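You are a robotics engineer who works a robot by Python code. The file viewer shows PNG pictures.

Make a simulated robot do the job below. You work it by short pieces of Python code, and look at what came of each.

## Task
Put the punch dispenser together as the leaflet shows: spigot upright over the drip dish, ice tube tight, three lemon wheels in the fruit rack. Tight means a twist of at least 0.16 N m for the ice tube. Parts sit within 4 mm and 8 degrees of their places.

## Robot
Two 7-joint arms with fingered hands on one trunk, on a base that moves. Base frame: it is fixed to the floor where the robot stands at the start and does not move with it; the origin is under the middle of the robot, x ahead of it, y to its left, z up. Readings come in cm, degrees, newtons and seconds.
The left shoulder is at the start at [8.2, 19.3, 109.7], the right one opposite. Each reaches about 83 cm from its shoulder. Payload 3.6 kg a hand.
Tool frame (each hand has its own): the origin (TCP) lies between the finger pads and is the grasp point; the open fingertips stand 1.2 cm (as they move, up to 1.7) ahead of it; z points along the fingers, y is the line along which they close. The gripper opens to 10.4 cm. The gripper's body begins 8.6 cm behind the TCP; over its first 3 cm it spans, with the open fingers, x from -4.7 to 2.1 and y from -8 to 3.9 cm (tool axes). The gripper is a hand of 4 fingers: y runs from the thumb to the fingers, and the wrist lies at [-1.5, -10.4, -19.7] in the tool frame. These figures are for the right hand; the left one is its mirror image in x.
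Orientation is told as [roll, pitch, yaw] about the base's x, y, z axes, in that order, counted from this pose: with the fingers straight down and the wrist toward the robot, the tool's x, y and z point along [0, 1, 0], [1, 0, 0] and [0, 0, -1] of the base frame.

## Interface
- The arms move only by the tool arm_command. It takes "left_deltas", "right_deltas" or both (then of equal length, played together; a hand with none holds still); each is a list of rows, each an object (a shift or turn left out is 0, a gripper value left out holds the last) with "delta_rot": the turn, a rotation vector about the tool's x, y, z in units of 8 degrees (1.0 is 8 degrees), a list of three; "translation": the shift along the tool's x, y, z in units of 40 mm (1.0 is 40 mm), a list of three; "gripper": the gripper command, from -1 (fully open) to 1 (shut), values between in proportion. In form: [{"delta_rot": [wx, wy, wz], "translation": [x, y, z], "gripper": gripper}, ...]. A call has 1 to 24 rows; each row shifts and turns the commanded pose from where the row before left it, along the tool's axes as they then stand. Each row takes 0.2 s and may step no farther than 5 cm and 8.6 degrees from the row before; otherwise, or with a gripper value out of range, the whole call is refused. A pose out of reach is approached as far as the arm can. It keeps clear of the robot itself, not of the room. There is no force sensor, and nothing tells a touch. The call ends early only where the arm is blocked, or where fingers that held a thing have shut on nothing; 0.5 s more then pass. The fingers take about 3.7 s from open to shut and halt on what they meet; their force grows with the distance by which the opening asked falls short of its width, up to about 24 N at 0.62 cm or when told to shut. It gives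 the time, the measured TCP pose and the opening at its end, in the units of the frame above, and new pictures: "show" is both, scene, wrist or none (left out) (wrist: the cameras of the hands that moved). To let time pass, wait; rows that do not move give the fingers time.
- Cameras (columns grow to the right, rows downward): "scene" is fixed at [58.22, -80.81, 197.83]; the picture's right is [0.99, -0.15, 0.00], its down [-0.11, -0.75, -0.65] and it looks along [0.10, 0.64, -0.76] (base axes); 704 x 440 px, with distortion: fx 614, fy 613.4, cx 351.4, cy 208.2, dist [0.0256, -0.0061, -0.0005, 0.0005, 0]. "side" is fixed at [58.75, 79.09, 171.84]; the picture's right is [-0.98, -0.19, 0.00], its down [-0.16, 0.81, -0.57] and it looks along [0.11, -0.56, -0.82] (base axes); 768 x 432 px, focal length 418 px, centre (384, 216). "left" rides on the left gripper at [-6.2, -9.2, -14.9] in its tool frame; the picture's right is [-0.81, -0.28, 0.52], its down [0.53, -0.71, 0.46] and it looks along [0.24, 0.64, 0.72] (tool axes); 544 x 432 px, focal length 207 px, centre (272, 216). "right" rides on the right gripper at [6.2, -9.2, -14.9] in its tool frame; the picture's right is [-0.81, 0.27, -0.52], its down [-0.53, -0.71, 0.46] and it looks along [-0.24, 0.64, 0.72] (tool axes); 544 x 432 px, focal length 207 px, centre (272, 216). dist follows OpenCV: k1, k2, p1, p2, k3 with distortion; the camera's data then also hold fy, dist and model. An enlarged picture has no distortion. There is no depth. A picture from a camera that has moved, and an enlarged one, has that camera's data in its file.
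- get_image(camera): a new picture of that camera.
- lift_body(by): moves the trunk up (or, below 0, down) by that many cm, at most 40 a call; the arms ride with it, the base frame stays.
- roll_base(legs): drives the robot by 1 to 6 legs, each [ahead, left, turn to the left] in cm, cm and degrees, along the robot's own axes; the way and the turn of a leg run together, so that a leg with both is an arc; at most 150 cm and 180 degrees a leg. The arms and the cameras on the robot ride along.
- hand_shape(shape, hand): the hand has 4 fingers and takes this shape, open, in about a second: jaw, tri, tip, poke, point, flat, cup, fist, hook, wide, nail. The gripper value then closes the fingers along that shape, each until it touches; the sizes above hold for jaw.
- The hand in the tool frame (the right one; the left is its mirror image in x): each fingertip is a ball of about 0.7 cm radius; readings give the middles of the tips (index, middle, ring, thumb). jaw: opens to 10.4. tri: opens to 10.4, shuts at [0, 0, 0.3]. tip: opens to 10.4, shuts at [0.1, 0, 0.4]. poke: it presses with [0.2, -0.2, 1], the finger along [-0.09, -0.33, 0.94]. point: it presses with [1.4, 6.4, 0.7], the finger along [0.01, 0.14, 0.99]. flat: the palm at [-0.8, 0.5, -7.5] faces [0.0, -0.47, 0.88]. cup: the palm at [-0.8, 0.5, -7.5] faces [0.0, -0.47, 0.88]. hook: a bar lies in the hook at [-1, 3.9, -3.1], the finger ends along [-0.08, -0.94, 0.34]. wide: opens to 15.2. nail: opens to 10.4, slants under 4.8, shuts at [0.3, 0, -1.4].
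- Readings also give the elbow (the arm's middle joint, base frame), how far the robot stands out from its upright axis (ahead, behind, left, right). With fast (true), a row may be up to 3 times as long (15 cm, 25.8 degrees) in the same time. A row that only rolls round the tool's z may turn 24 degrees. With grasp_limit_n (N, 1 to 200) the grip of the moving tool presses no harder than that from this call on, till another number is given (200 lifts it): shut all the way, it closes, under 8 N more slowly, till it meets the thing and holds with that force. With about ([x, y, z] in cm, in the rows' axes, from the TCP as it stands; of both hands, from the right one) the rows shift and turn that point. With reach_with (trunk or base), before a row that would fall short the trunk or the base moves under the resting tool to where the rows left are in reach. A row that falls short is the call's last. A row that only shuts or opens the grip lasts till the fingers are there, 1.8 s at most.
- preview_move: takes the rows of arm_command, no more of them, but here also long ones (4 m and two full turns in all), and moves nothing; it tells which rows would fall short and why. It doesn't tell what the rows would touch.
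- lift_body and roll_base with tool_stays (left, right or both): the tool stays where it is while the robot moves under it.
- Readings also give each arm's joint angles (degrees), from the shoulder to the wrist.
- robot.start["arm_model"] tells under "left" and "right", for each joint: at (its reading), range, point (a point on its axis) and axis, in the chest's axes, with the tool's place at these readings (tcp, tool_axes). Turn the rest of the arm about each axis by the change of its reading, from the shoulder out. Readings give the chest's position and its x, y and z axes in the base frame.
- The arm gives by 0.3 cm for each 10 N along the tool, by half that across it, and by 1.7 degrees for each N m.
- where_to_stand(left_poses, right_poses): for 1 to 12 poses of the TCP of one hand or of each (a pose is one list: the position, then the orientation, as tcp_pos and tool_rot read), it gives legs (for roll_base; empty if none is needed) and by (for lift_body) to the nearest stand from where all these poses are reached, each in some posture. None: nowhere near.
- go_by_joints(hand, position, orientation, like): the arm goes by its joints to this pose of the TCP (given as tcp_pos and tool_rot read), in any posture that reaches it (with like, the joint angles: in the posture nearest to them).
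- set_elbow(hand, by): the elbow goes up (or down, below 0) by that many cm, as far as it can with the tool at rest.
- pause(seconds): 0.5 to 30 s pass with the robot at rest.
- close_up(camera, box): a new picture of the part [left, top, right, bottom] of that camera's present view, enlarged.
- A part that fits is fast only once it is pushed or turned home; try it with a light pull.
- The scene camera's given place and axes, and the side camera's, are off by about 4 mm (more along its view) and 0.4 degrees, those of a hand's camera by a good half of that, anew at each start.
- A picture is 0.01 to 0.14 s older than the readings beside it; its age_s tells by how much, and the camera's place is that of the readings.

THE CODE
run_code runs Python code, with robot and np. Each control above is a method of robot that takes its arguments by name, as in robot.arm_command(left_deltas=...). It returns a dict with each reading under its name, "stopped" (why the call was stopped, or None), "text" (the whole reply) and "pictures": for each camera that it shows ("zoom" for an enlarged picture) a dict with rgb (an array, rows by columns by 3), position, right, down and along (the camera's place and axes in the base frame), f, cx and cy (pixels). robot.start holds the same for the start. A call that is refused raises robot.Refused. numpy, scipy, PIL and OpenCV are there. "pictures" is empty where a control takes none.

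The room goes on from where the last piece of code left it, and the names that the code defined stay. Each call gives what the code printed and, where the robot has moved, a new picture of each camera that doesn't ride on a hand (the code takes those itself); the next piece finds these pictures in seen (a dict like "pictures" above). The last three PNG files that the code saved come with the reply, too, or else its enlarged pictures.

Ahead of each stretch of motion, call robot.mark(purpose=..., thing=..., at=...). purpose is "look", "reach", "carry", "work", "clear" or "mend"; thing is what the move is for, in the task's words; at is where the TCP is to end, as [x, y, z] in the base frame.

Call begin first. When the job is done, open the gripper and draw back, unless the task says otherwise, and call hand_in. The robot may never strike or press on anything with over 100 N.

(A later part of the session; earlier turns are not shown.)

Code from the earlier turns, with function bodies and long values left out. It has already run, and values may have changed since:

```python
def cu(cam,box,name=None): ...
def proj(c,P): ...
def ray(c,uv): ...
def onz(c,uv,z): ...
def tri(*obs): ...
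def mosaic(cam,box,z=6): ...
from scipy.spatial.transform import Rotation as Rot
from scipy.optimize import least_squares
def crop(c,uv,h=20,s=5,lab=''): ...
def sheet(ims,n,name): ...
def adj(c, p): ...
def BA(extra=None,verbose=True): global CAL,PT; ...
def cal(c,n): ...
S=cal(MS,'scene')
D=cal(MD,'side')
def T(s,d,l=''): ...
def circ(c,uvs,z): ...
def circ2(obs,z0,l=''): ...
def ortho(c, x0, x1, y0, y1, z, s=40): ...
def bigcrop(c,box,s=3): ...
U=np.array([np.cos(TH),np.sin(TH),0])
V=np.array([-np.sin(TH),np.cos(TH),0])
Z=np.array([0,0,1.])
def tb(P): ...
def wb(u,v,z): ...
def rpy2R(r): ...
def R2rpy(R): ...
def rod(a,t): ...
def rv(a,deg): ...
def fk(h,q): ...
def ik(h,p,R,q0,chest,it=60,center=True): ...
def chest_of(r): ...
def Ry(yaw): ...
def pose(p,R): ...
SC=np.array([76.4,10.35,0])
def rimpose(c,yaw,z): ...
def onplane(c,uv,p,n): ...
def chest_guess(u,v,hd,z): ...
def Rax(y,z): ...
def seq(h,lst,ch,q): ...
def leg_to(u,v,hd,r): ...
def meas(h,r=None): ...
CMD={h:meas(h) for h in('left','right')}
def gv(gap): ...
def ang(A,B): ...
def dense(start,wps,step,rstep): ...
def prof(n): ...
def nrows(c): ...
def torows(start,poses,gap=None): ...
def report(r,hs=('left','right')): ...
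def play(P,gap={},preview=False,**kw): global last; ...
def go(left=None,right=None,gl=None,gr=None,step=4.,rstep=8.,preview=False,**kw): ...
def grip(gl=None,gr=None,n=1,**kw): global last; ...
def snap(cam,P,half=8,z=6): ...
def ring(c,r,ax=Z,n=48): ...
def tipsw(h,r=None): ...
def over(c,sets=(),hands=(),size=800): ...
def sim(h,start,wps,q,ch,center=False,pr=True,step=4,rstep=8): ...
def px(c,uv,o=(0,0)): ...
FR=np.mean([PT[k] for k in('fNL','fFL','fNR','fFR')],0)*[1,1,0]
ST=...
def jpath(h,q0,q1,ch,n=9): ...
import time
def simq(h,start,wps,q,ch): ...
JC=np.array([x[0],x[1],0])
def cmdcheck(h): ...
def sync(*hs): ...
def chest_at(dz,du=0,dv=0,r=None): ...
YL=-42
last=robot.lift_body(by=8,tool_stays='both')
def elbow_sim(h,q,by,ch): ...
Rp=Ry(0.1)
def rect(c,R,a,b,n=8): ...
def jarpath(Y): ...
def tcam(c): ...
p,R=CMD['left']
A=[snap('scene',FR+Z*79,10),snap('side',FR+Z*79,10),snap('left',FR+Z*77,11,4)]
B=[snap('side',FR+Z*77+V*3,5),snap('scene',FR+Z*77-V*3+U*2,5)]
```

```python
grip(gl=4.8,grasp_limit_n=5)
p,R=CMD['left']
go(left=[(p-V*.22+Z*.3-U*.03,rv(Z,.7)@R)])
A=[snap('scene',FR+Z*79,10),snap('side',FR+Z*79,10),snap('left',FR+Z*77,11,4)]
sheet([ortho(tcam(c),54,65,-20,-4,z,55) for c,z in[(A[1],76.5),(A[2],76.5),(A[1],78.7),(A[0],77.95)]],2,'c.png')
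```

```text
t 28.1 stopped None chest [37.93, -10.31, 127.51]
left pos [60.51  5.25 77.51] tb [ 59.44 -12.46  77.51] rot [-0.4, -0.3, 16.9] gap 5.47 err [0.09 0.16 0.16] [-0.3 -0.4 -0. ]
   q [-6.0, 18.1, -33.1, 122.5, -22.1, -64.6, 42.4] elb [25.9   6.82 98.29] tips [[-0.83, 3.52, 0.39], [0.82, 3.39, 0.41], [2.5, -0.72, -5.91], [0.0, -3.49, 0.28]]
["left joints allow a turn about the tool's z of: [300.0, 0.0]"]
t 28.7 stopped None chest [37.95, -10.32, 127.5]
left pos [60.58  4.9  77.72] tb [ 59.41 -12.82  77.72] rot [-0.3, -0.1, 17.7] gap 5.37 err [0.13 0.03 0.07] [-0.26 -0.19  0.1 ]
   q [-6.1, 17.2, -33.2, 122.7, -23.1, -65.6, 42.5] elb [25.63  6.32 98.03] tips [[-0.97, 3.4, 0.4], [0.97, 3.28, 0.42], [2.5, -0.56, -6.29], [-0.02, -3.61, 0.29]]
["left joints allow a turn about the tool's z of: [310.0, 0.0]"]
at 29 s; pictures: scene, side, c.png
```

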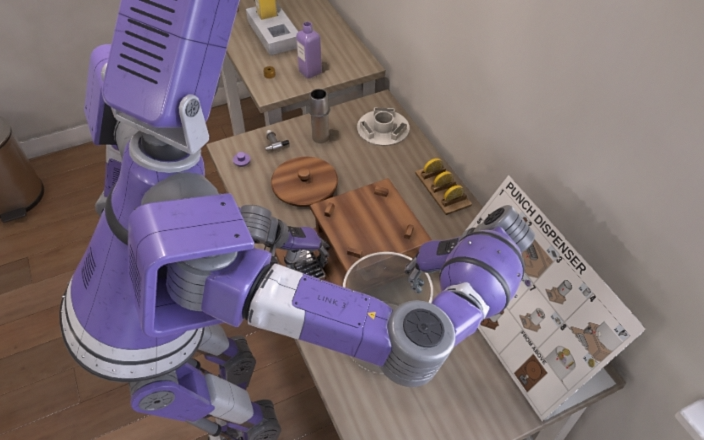

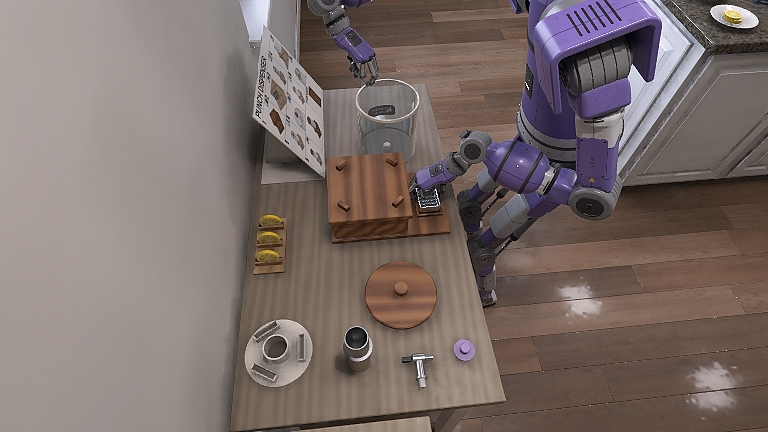

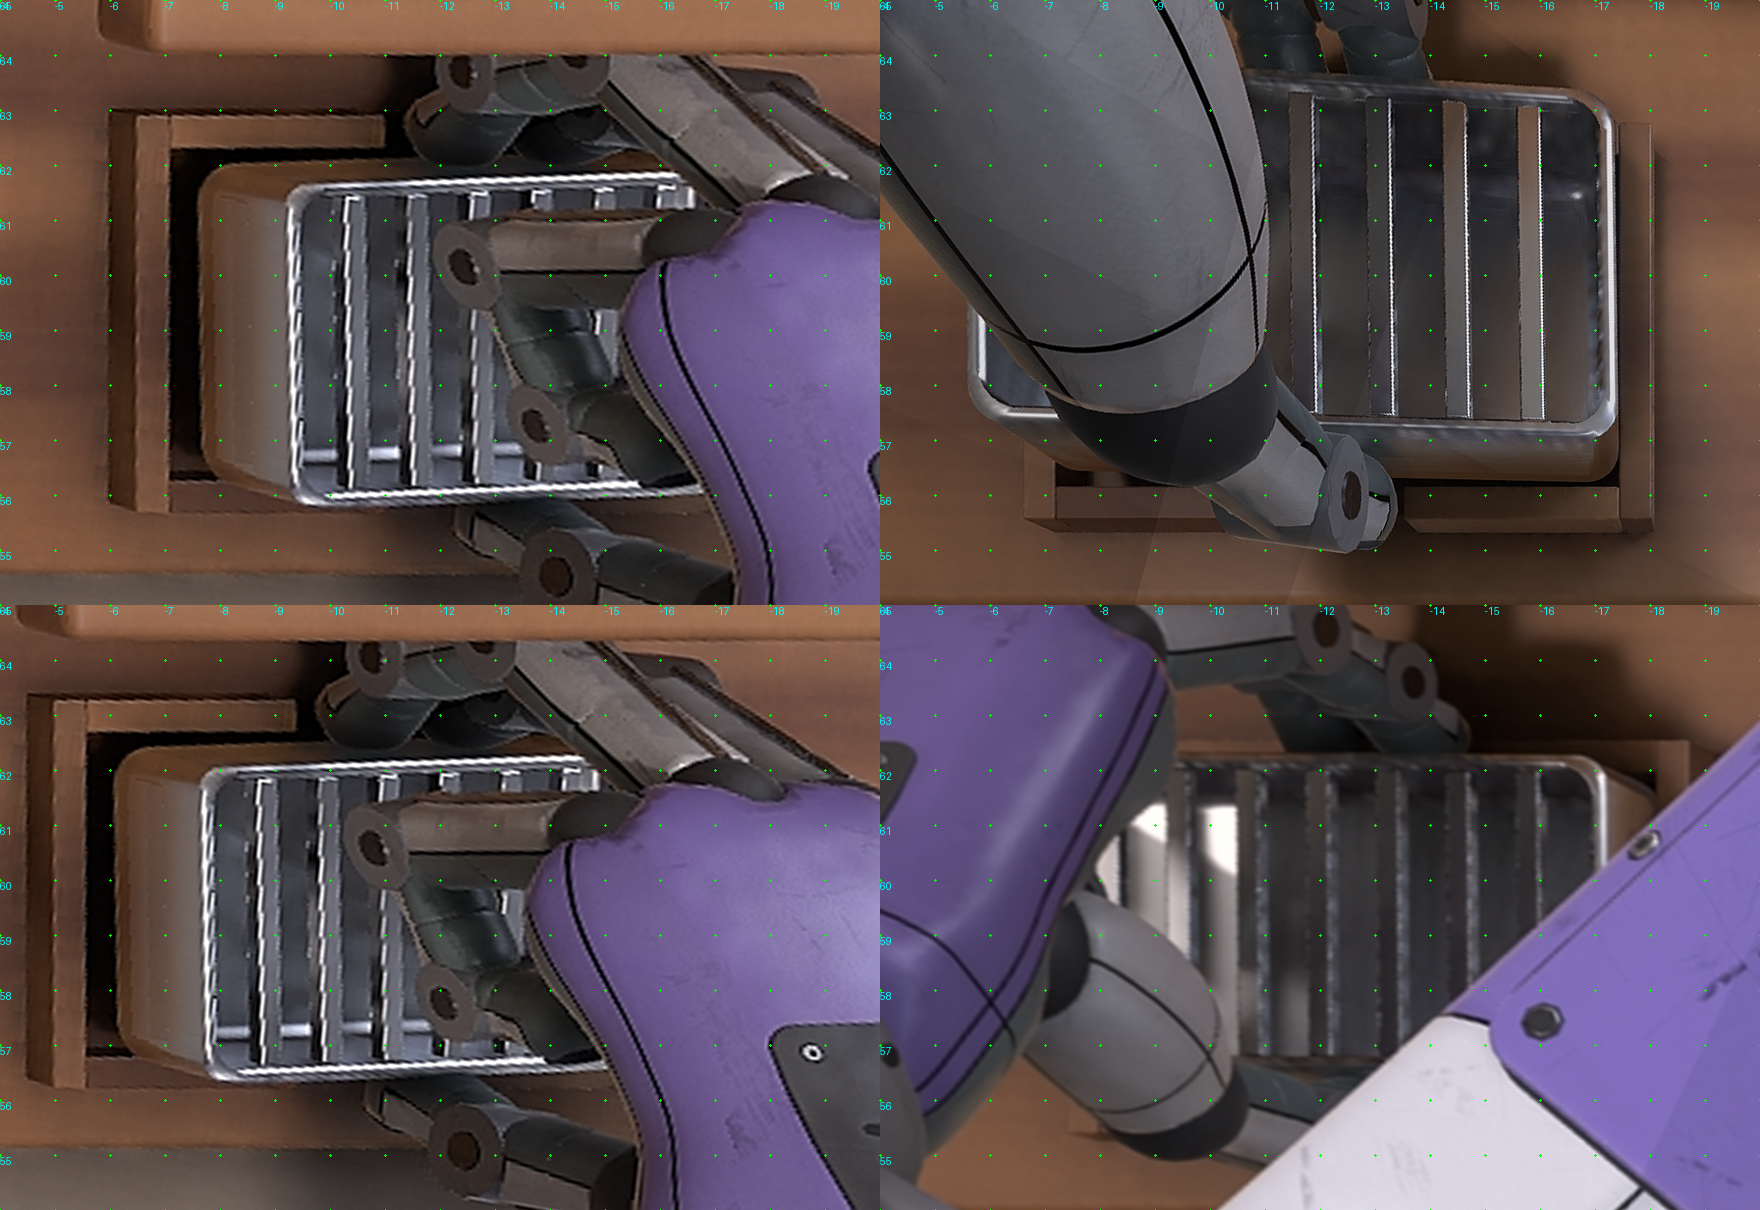

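```python
p,R=CMD['left']
go(left=[(p-Z*.15,rv(U,-2)@rv(Z,-1.5)@R)])
grip(gl=6.4)
A=[snap('scene',FR+Z*79,10),snap('side',FR+Z*79,10),snap('left',FR+Z*77,11,4)]
sheet([ortho(tcam(c),54,65,-20,-4,z,55) for c,z in[(A[1],76.5),(A[2],77.65),(A[1],77.65),(A[0],77.65)]],2,'c.png')
```

```text
t 29.4 stopped None chest [37.94, -10.3, 127.5]
left pos [60.54  4.9  77.69] tb [ 59.37 -12.81  77.69] rot [-2.2, -0.2, 16.4] gap 5.38 err [0.09 0.03 0.19] [-0.14 -0.22  0.3 ]
   q [-6.3, 18.8, -32.6, 123.1, -19.9, -63.5, 42.3] elb [25.84  6.9  98.49] tips [[-0.97, 3.4, 0.4], [0.97, 3.28, 0.42], [2.5, -0.5, -6.39], [-0.02, -3.61, 0.29]]
["left joints allow a turn about the tool's z of: [310.0, 0.0]"]
t 30.7 stopped None chest [37.94, -10.31, 127.5]
left pos [60.53  4.89 77.7 ] tb [ 59.36 -12.81  77.7 ] rot [-2.2, -0.2, 16.4] gap 6.48 err [0.08 0.02 0.2 ] [-0.14 -0.22  0.3 ]
   q [-6.3, 18.9, -32.6, 123.1, -19.9, -63.6, 42.3] elb [25.84  6.9  98.49] tips [[-0.94, 3.89, 0.37], [0.91, 3.89, 0.34], [2.53, -0.68, -5.7], [0.06, -3.94, 0.26]]
["left joints allow a turn about the tool's z of: [310.0, 0.0]"]
at 31 s; pictures: scene, side, c.png
```

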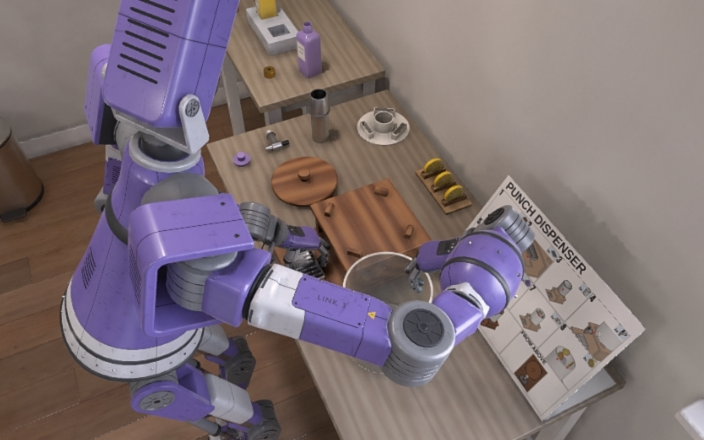

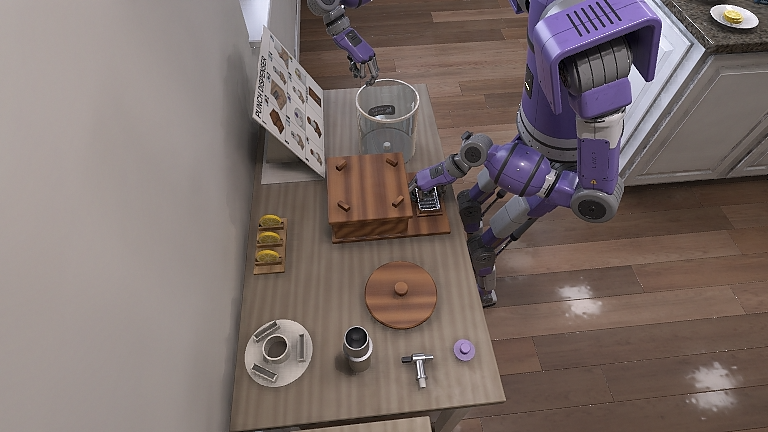

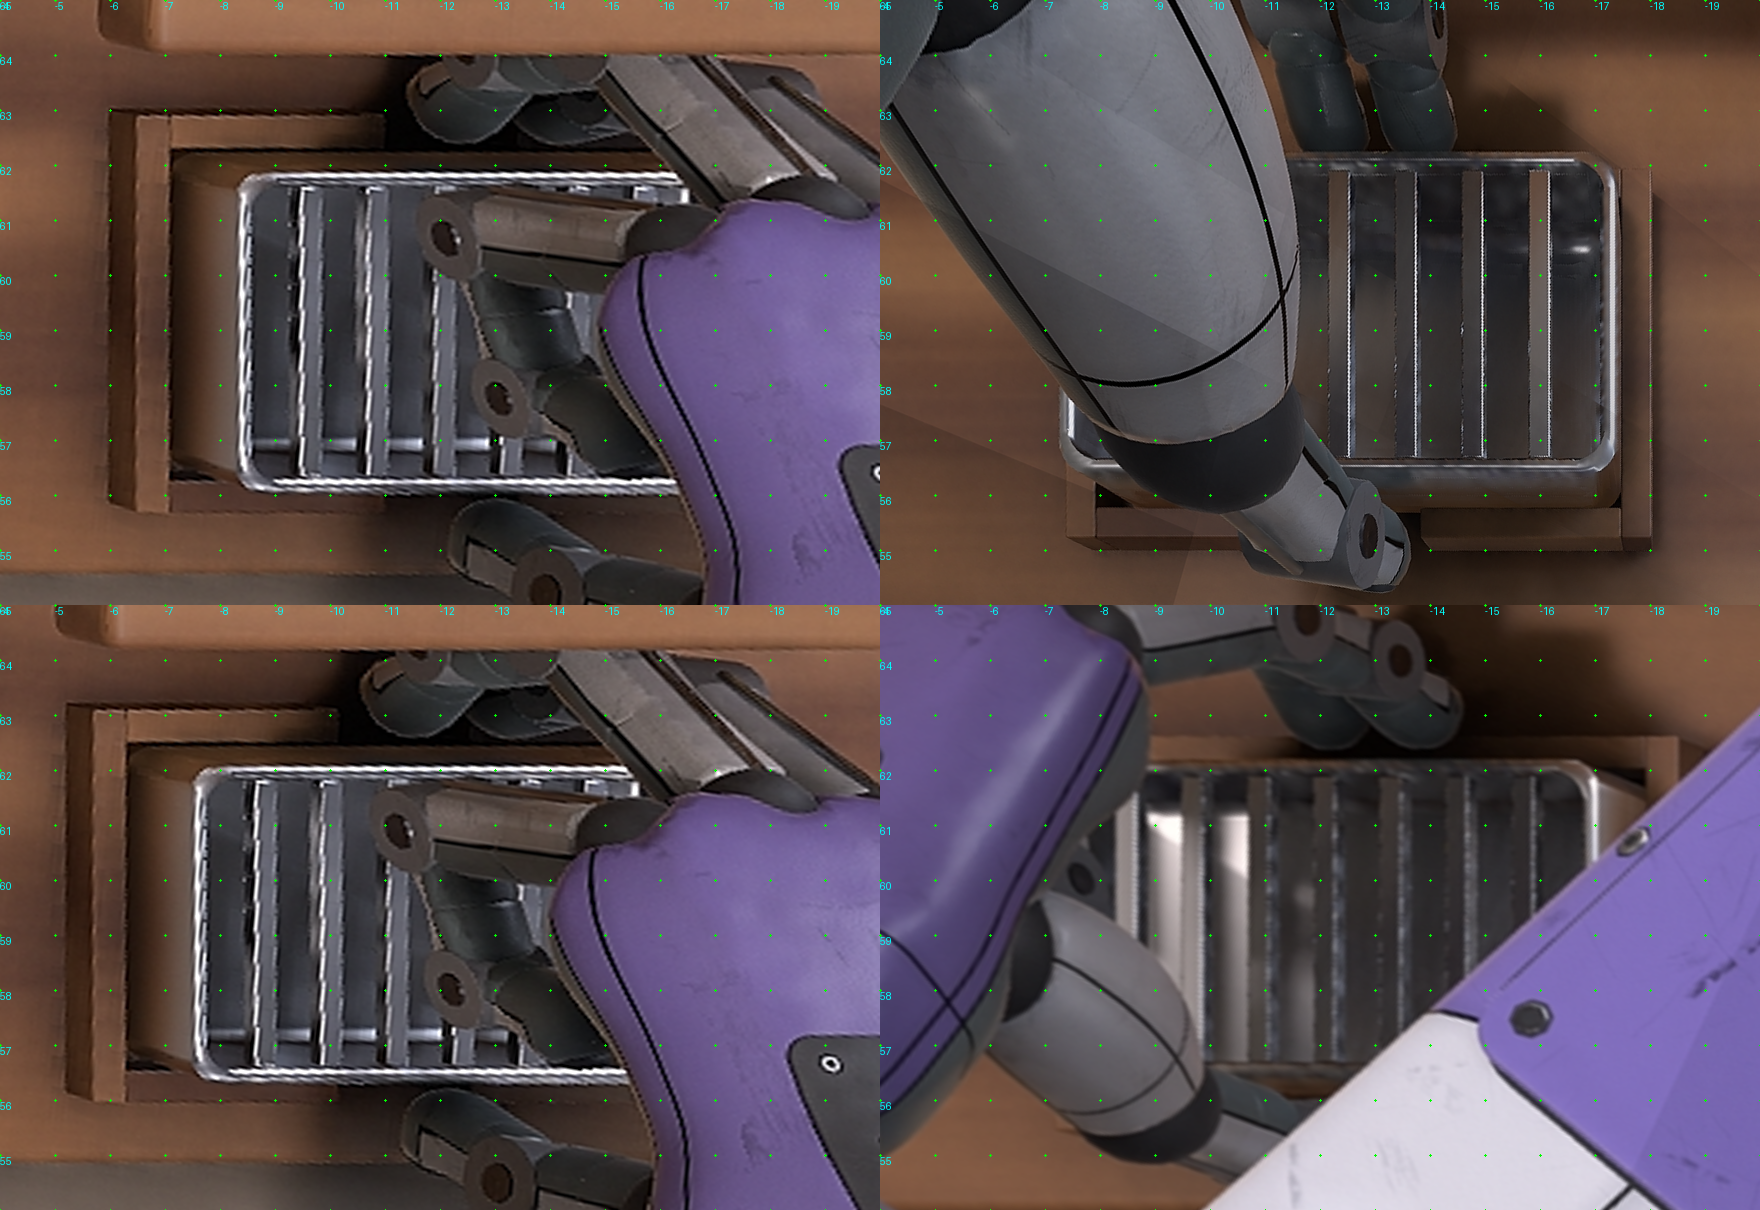

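```python
def getcmd(h,n=7):
    rg=np.random.default_rng(1);obs=[]
    for i in range(n):
        t=rg.normal(size=3);t*=90/np.linalg.norm(t);w=rg.normal(size=3);w*=(0 if i==0 else 150)/np.linalg.norm(w)
        r=robot.preview_move(**{h+'_deltas':[{'translation':[float(a) for a in t/4]},{'delta_rot':[float(a) for a in w/8]}]})
        obs.append((t,Rot.from_rotvec(np.radians(w)).as_matrix(),np.array([v for k,v in r.items() if 'fingertips' in k][0])))
    p0,Rm=meas(h);T0=np.array(last[h+'_fingertips'])
    def res(x):
        R=Rot.from_rotvec(x[3:6]).as_matrix()@Rm;T_=x[6:].reshape(4,3)
        return np.concatenate([(p0+x[:3]+R@t+T_@(R@Q).T-W).ravel() for t,Q,W in obs])
    s=least_squares(res,np.r_[np.zeros(6),T0.ravel()])
    print(h,'cmd-meas',s.x[:3],np.degrees(s.x[3:6]),'res',np.abs(s.fun).max().round(2),'tips',s.x[6:]-T0.ravel())
    return p0+s.x[:3],Rot.from_rotvec(s.x[3:6]).as_matrix()@Rm
t0=time.time()
for h in('left','right'):
    c=getcmd(h);print(c[0]-CMD[h][0],ang(c[1],CMD[h][1]));CMD[h]=c
print(time.time()-t0)
ch=chest_of(last);ql=last['left_joint angles']
p,R=CMD['left']
W3=[(p+Z*2-U*.25,Rp),(wb(58.3,-13.5,84),Ry(-18)),(wb(61,-16,90),Ry(-45)),(wb(64,-21,96.5),Ry(-50)),rimpose(JC,YL,97)]
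q=sim('left',CMD['left'],W3,ql,ch)[-1];go(left=W3,preview=True)
q=elbow_sim('left',q,7,ch)
q=sim('left',W3[-1],jarpath(YL),q,ch)[-1]
```

```text
left cmd-meas [-0.08  0.03 -0.15] [-0.03  0.22 -0.16] res 0.05 tips [ 0.05  0.01  0.03 -0.    0.02  0.07 -0.04 -0.01  0.   -0.06 -0.06  0.04]
[0.   0.04 0.05] 0.22514459544250737
right cmd-meas [-0.04  0.01 -0.03] [-0.24  0.13 -0.31] res 0.06 tips [-0.04 -0.02  0.03  0.02 -0.01  0.01  0.01  0.01  0.01  0.07 -0.14  0.03]
[-0.08 -0.07  0.1 ] 0.3638924149440901
22.77523970603943
[ -6  18 -34 127 -22 -69  41] e 0.0 m 17 tcp [ 59. -13.  79.] elb [26.  6. 98.] wr [ 49. -11.  99.]
[ -5  22 -34 132 -16 -71  35] e 0.0 m 12 tcp [ 59. -13.  82.] elb [27.  9. 99.] wr [ 49. -10. 101.]
[ -3  26 -35 135 -10 -71  30] e 0.0 m 9 tcp [ 58. -13.  83.] elb [28. 11. 99.] wr [ 49.  -9. 103.]
[  0  29 -36 138  -2 -73  25] e 0.0 m 6 tcp [ 58. -14.  85.] elb [30. 12. 99.] wr [ 49.  -8. 105.]
[  5  32 -37 139   6 -74  20] e 0.0 m 5 tcp [ 59. -14.  87.] elb [ 32.  13. 100.] wr [ 51.  -8. 106.]
[ 12  33 -37 139  15 -76  15] e 0.0 m 5 tcp [ 60. -15.  88.] elb [ 35.  14. 100.] wr [ 53.  -7. 108.]
[ 19  33 -38 139  24 -79  10] e 0.0 m 5 tcp [ 61. -16.  90.] elb [ 39.  14. 100.] wr [ 55.  -8. 110.]
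[ 26  29 -38 139  27 -87  10] e 0.0 m 5 tcp [ 63. -18.  93.] elb [42. 12. 99.] wr [ 57.  -9. 113.]
[ 34  23 -40 137  30 -93  11] e 0.0 m 7 tcp [ 64. -20.  96.] elb [46.  9. 99.] wr [ 58. -11. 116.]
[ 36  16 -46 136  22 -98  16] e 0.0 m 8 tcp [ 63. -24.  97.] elb [47.  5. 99.] wr [ 57. -15. 117.]
[  36    9  -52  134   13 -101   20] e 0.0 m 10 tcp [ 62. -28.  97.] elb [48.  1. 98.] wr [ 56. -20. 117.]
[  37    6  -55  132   10 -102   23] e 0.0 m 12 tcp [ 62. -30.  97.] elb [48. -1. 98.] wr [ 55. -22. 117.]
12 rows: every row is in reach
left fingertips at the last pose, as now bent (base frame): [[70.8, -13.0, 96.6], [71.6, -11.4, 96.6], [68.1, -8.0, 102.7], [64.0, -8.8, 96.7]]
[ 59  19 -76 130  21 -91  49] e 0.0 m 14 tcp [ 62. -30.  95.] elb [ 56.   6. 105.] wr [ 55. -22. 115.]
[ 57  20 -78 128  19 -86  48] e 0.0 m 16 tcp [ 62. -30.  93.] elb [ 55.   6. 104.] wr [ 55. -21. 112.]
[ 61  19 -74 132  25 -91  47] e 0.0 m 12 tcp [ 62. -29.  97.] elb [ 57.   6. 106.] wr [ 56. -21. 116.]
[ 66  20 -69 132  36 -90  41] e 0.0 m 12 tcp [ 63. -29. 100.] elb [ 59.   6. 108.] wr [ 58. -20. 120.]
[ 71  21 -64 129  47 -87  33] e 0.0 m 15 tcp [ 66. -29. 103.] elb [ 60.   7. 110.] wr [ 61. -19. 123.]
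[ 75  23 -60 123  58 -84  21] e 0.0 m 21 tcp [ 68. -28. 106.] elb [ 62.   8. 113.] wr [ 65. -18. 125.]
[ 77  25 -58 119  67 -81   9] e 0.0 m 25 tcp [ 70. -26. 106.] elb [ 61.   9. 114.] wr [ 68. -16. 126.]
[ 77  29 -56 114  76 -79  -5] e 0.0 m 30 tcp [ 71. -24. 107.] elb [ 61.  11. 114.] wr [ 71. -13. 126.]
[ 78  32 -54 109  85 -80 -20] e 0.0 m 35 tcp [ 73. -21. 107.] elb [ 61.  13. 115.] wr [ 74. -10. 127.]
[ 79  34 -53 103  92 -84 -34] e 0.0 m 31 tcp [ 75. -18. 107.] elb [ 60.  14. 116.] wr [ 77.  -7. 127.]
[ 80  34 -52  95  97 -89 -47] e 0.0 m 26 tcp [ 76. -15. 107.] elb [ 61.  14. 116.] wr [ 80.  -5. 127.]
[ 82  33 -52  87 101 -94 -60] e 0.0 m 21 tcp [ 78. -13. 107.] elb [ 61.  13. 117.] wr [ 83.  -3. 127.]
[  85   31  -53   77  102 -101  -73] e 0.0 m 14 tcp [ 80. -10. 107.] elb [ 62.  12. 118.] wr [ 86.  -2. 127.]
[  88   28  -54   66  102 -107  -85] e 0.0 m 8 tcp [ 81.  -8. 107.] elb [ 63.  11. 119.] wr [ 89.  -0. 126.]
[  91   25  -56   57  101 -112  -97] e 0.0 m 3 tcp [ 82.  -7. 106.] elb [ 64.   9. 121.] wr [ 91.   0. 126.]
[  91   24  -58   54   99 -113 -104] e 0.0 m 2 tcp [ 83.  -6. 104.] elb [ 64.   9. 120.] wr [ 91.  -0. 124.]
[  89   23  -58   53   98 -112 -105] e 0.0 m 3 tcp [ 83.  -6. 102.] elb [ 64.   8. 119.] wr [ 91.  -0. 122.]
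at 31 s; pictures: scene, side
```

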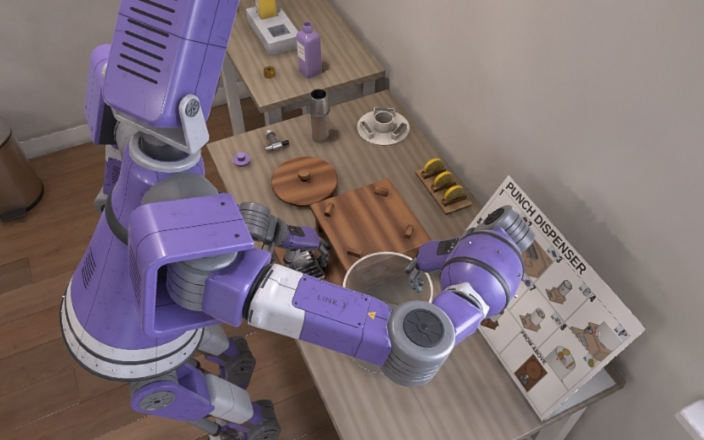

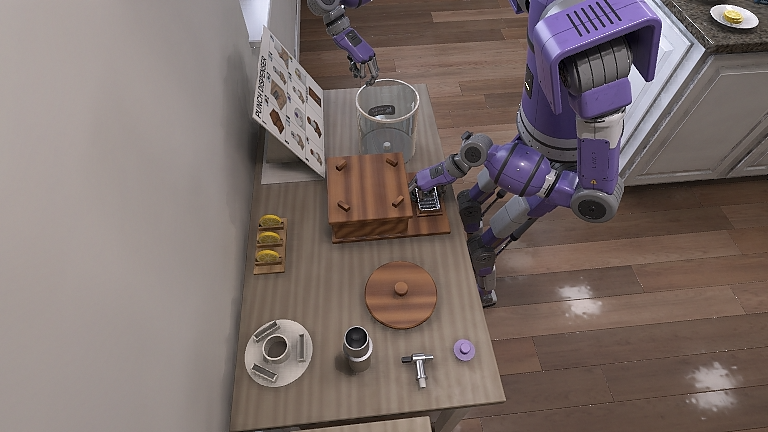

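```python
def torows(start,poses,gap=None):
    p,R=start;rows=[]
    for q,Q in poses:
        rows.append({'translation':[float(x) for x in R.T@(q-p)/4],'delta_rot':[float(x) for x in np.degrees(Rot.from_matrix(R.T@Q).as_rotvec())/8]});p,R=q,Q
    if gap is not None:
        for g,i in(gap if isinstance(gap,list) else[gap if isinstance(gap,tuple) else(gap,0)]): rows[min(i,len(rows)-1)]['gripper']=gv(g)
    return rows
def rimpose(c,yaw,z):
    R=Ry(yaw);return c-8.75*R[:,1]+Z*z,R
YL=-37;YR=YL+180
W3[-1]=rimpose(JC,YL,96.5)
robot.mark(purpose='reach',thing='jar',at=[float(a) for a in rimpose(JC,YL,92.4)[0].round(1)])
if go(left=W3,right=[rimpose(JC,YR,96.5)],preview=True):
    go(left=W3,right=[rimpose(JC,YR,96.5)],gl=(3.0,3),gr=(3.0,3))
A=[snap('side',JC+Z*92,17),snap('scene',JC+Z*92,17),snap('right',JC+Z*84,20,4),snap('left',JC+Z*88,20,4)]
sheet([over(c,[ring(JC+Z*93.96,9.03)],['left','right']) for c in A],2,'c.png')
```

```text
12 rows: every row is in reach
left fingertips at the last pose, as now bent (base frame): [[70.8, -13.4, 96.1], [71.4, -11.7, 96.1], [67.6, -8.6, 102.2], [63.7, -9.9, 96.2]]
right fingertips at the last pose, as now bent (base frame): [[81.2, -17.2, 96.1], [81.9, -15.6, 96.2], [85.4, -15.1, 102.0], [86.2, -18.1, 96.2]]
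t 33.6 stopped None chest [37.94, -10.32, 127.46]
left pos [ 67.45 -11.48  96.48] tb [ 61.25 -30.49  96.48] rot [0.4, -0.1, -20.1] gap 3.01 err [ 0.03 -0.25 -0.02] [ 0.34 -0.23  0.1 ]
   q [41.3, 7.4, -62.0, 131.1, 7.3, -102.7, 33.6] elb [49.48 -0.25 98.99] tips [[-0.95, 2.2, 0.48], [0.92, 2.14, 0.32], [2.51, -0.67, -5.6], [-0.03, -2.32, 0.24]]
right pos [ 83.91 -17.41  96.57] tb [ 75.3  -40.92  96.57] rot [0.2, 0.0, 159.6] gap 2.77 err [ 0.06 -0.14  0.07] [-0.19  0.07 -0.2 ]
   q [90.9, 42.6, -83.6, 76.2, 114.5, -95.9, -109.8] elb [ 59.25 -59.31 120.37] tips [[0.89, 2.25, 0.35], [-0.88, 2.25, 0.42], [-2.52, -0.69, -5.51], [0.01, -2.35, 0.28]]
["left joints allow a turn about the tool's z of: [240.0, -40.0]", "right joints allow a turn about the tool's z of: [250.0, -80.0]"]
at 34 s; pictures: scene, side, c.png
```

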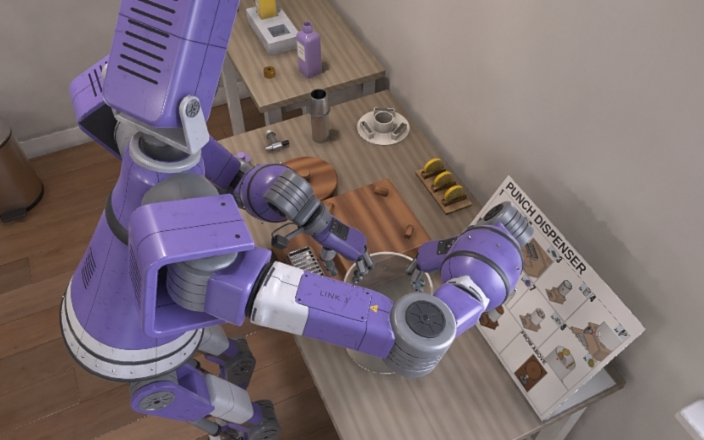

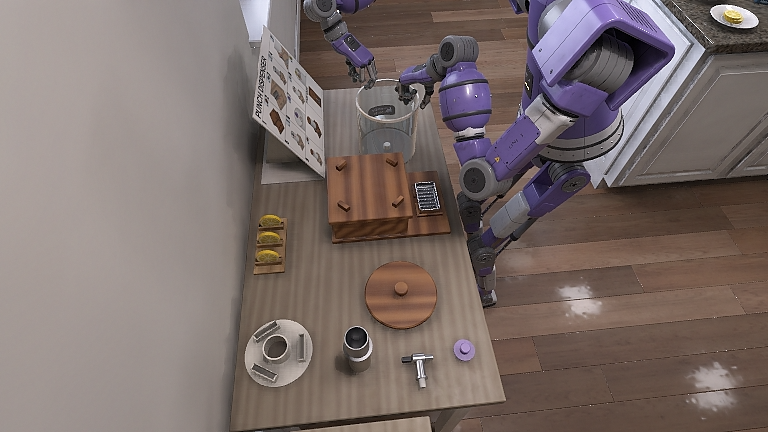

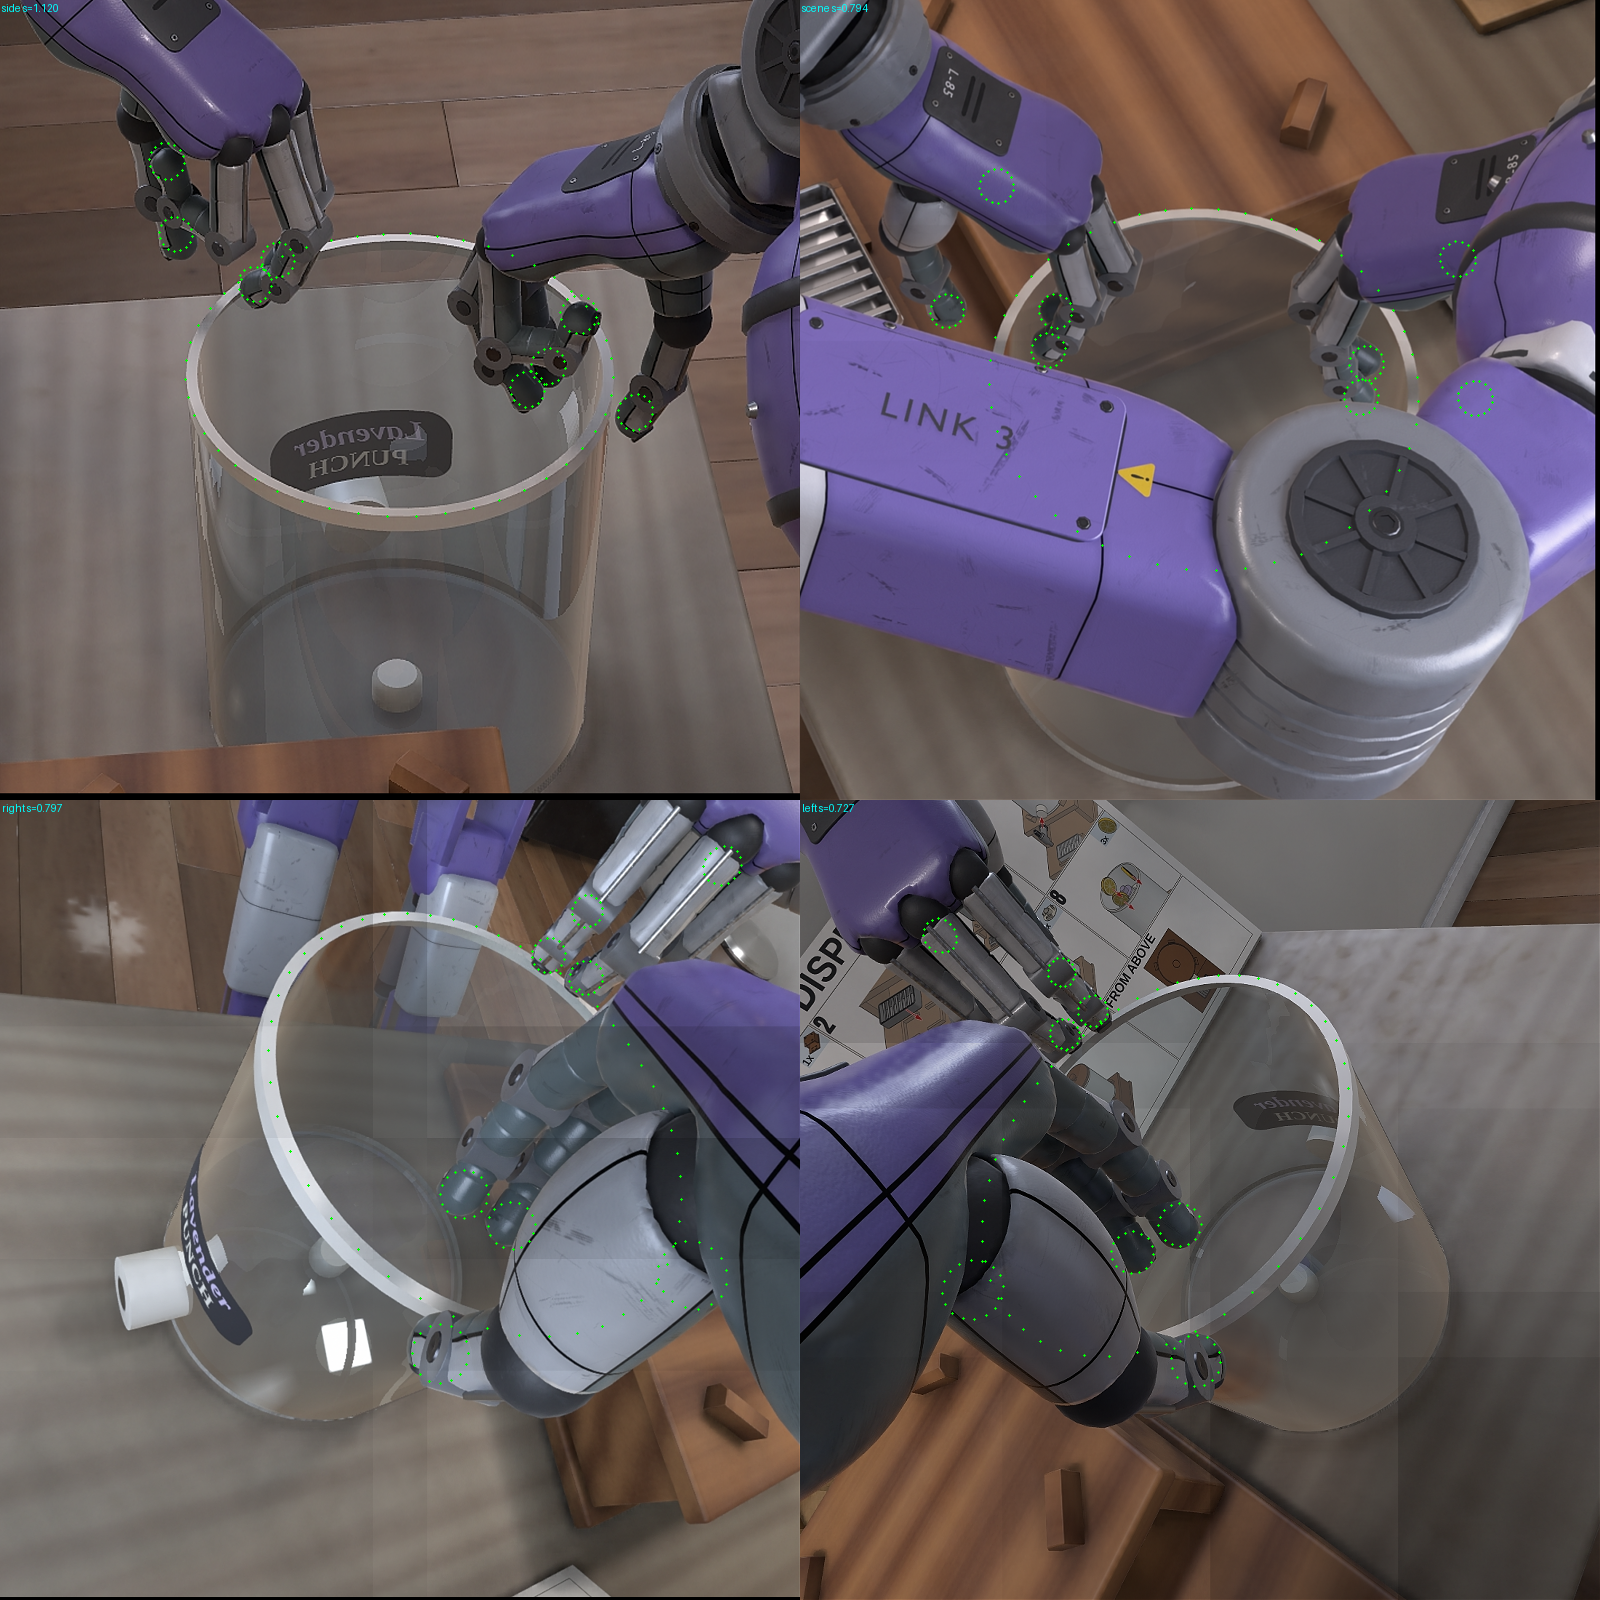

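```python
for h in('left','right'):
    c=getcmd(h,5);print(c[0]-CMD[h][0],ang(c[1],CMD[h][1]));CMD[h]=c
go(left=[rimpose(JC,YL,92.5)],right=[rimpose(JC,YR,92.5)],step=2)
grip(gl=0,gr=0,grasp_limit_n=18)
def jarposes(c0,wps,step=2.2,rstep=5):
    # rigid motion of both commanded hands; wps: (centre, turn)
    f,c=dense((c0,np.eye(3)),[(p,rv(Z,a)) for p,a in wps],step,rstep)
    L=[f(a) for a in prof(nrows(c))]
    return {h:[(p+R@(CMD[h][0]-c0),R@CMD[h][1]) for p,R in L] for h in('left','right')}
JW=[(JC+Z*7-V*.5,-6),(JC+U*3+Z*13,-25),((JC+SC)/2+U*2+Z*14,-60),(SC+Z*13,-95.7)]
play(jarposes(JC,JW),preview=True)
A=[snap('side',JC+Z*92,17),snap('scene',JC+Z*92,17),snap('right',JC+Z*84,20,4),snap('left',JC+Z*88,20,4)]
sheet([over(c,[ring(JC+Z*93.96,9.03)],['left','right']) for c in A],2,'c.png')
```

```text
left cmd-meas [-0.04  0.25  0.01] [-0.35  0.22 -0.12] res 0.05 tips [ 0.06  0.01 -0.07 -0.01  0.06 -0.01  0.02 -0.03 -0.01  0.04  0.02  0.07]
[-0.01  0.   -0.01] 0.022748494641681286
right cmd-meas [-0.09  0.16 -0.  ] [ 0.21 -0.08  0.16] res 0.06 tips [ 0.01 -0.02  0.03 -0.03 -0.05 -0.05  0.02  0.05 -0.01 -0.02  0.06 -0.  ]
[-0.03  0.02  0.07] 0.049777907577606244
t 34.9 stopped None chest [37.97, -10.32, 127.46]
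left pos [ 67.31 -11.15  92.53] tb [ 61.21 -30.13  92.53] rot [0.1, 0.0, -20.0] gap 3.01 err [-0.11  0.08  0.03] [ 0.09 -0.03  0.2 ]
   q [37.5, 11.2, -63.6, 127.8, 4.8, -94.2, 33.7] elb [47.49  1.57 98.06] tips [[-0.95, 2.2, 0.48], [0.92, 2.14, 0.32], [2.51, -0.67, -5.6], [-0.03, -2.32, 0.24]]
right pos [ 83.88 -17.21  92.44] tb [ 75.33 -40.72  92.44] rot [0.2, 0.1, 159.6] gap 2.77 err [ 0.03  0.06 -0.06] [-0.22 -0.02 -0.2 ]
   q [86.8, 40.6, -83.9, 72.3, 111.9, -93.1, -113.3] elb [ 59.2  -58.19 118.2 ] tips [[0.89, 2.25, 0.35], [-0.88, 2.25, 0.42], [-2.52, -0.69, -5.51], [0.01, -2.35, 0.28]]
["left joints allow a turn about the tool's z of: [240.0, -50.0]", "right joints allow a turn about the tool's z of: [250.0, -80.0]"]
t 36.8 stopped None chest [37.85, -10.25, 127.34]
left pos [ 67.4  -11.15  92.38] tb [ 61.3  -30.15  92.38] rot [0.1, 0.0, -20.0] gap 0.25 err [-0.02  0.08 -0.12] [ 0.09 -0.03  0.2 ]
   q [37.4, 11.2, -63.7, 127.8, 4.7, -94.1, 33.7] elb [47.49  1.57 98.06] tips [[-0.9, 0.78, 0.42], [0.93, 1.0, 0.42], [2.48, -0.72, -5.84], [0.0, -0.54, 0.25]]
right pos [ 83.85 -17.18  92.42] tb [ 75.31 -40.68  92.42] rot [0.2, 0.0, 159.5] gap 0.0 err [ 0.    0.09 -0.08] [-0.19  0.07 -0.3 ]
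   q [86.7, 40.6, -83.9, 72.4, 112.0, -93.1, -113.1] elb [ 59.2  -58.19 118.2 ] tips [[1.19, 0.49, 0.43], [-1.05, 0.53, 0.3], [-2.48, -0.64, -6.11], [-0.09, -0.77, 0.3]]
["left joints allow a turn about the tool's z of: [240.0, -50.0]", "right joints allow a turn about the tool's z of: [250.0, -80.0]"]
23 rows: every row is in reach
left fingertips at the last pose, as now bent (base frame): [[79.1, 17.9, 105.1], [80.6, 17.0, 105.1], [82.8, 17.8, 111.3], [80.4, 18.7, 105.3]]
right fingertips at the last pose, as now bent (base frame): [[71.8, 3.4, 105.0], [73.7, 2.5, 105.2], [74.5, 0.8, 111.6], [72.2, 1.8, 105.2]]
at 37 s; pictures: scene, side, c.png
```

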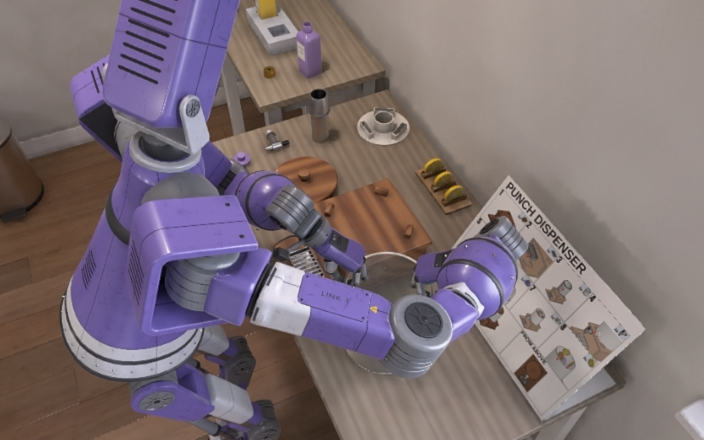

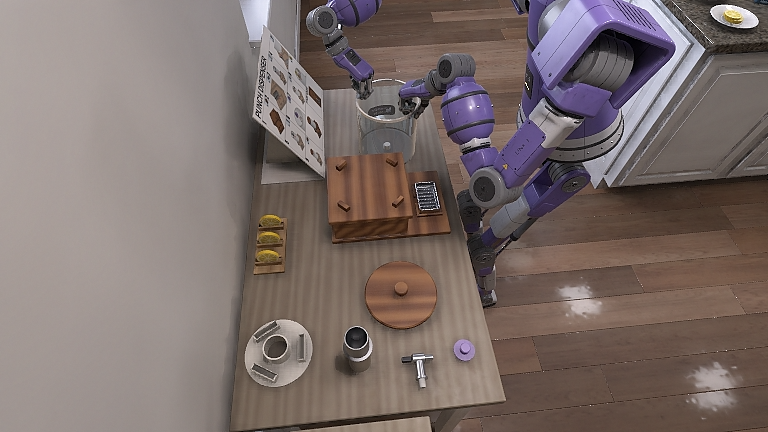

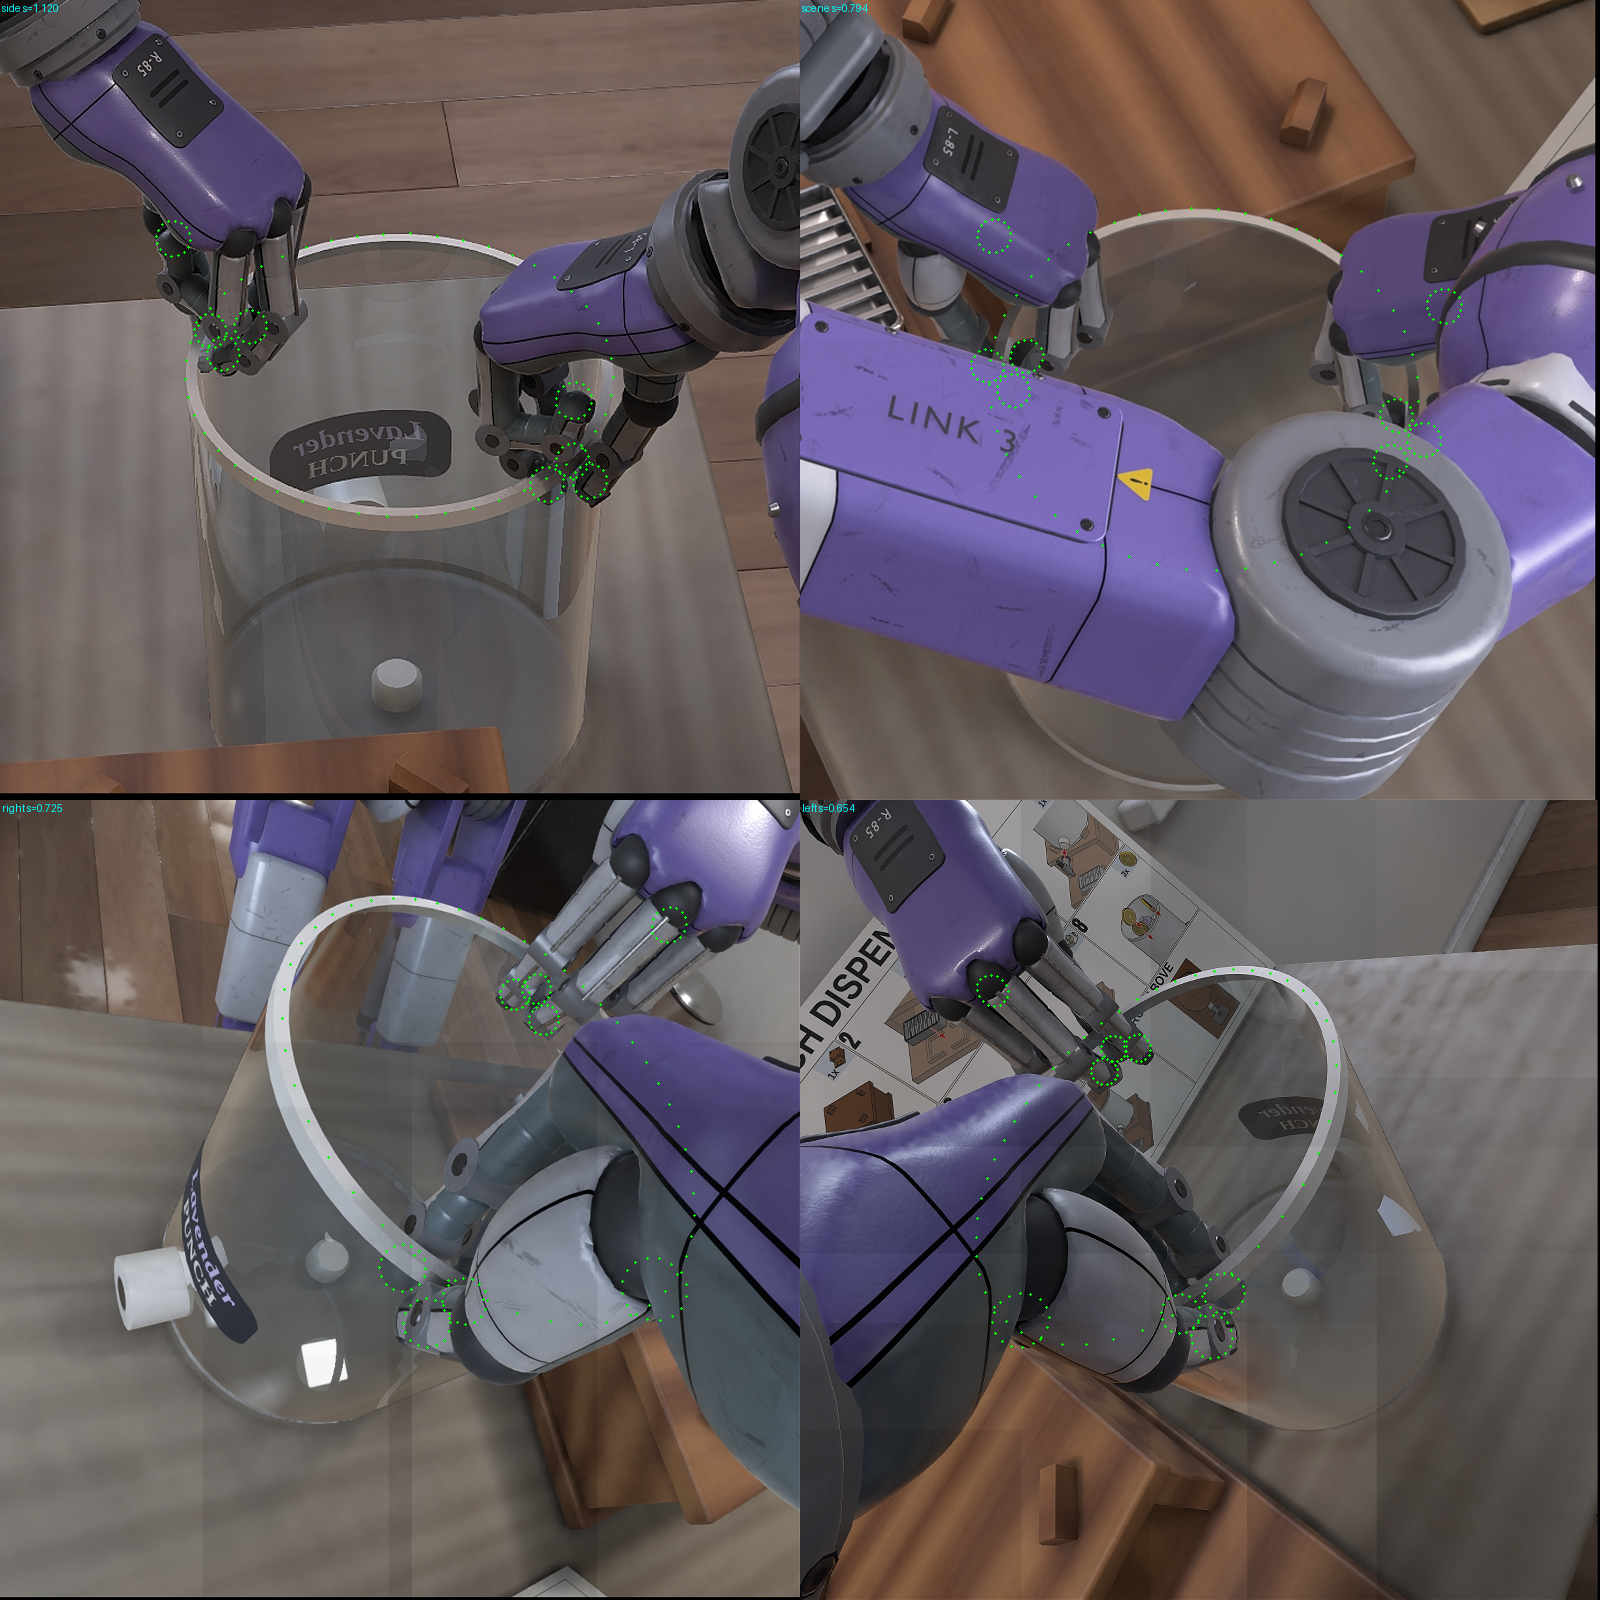

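```python
sheet([ortho(tcam(c),65,87,-23,-1,84.8,44) for c in(D,S)],2,'c.png')
```

```text
at 37 s; pictures: c.png
```

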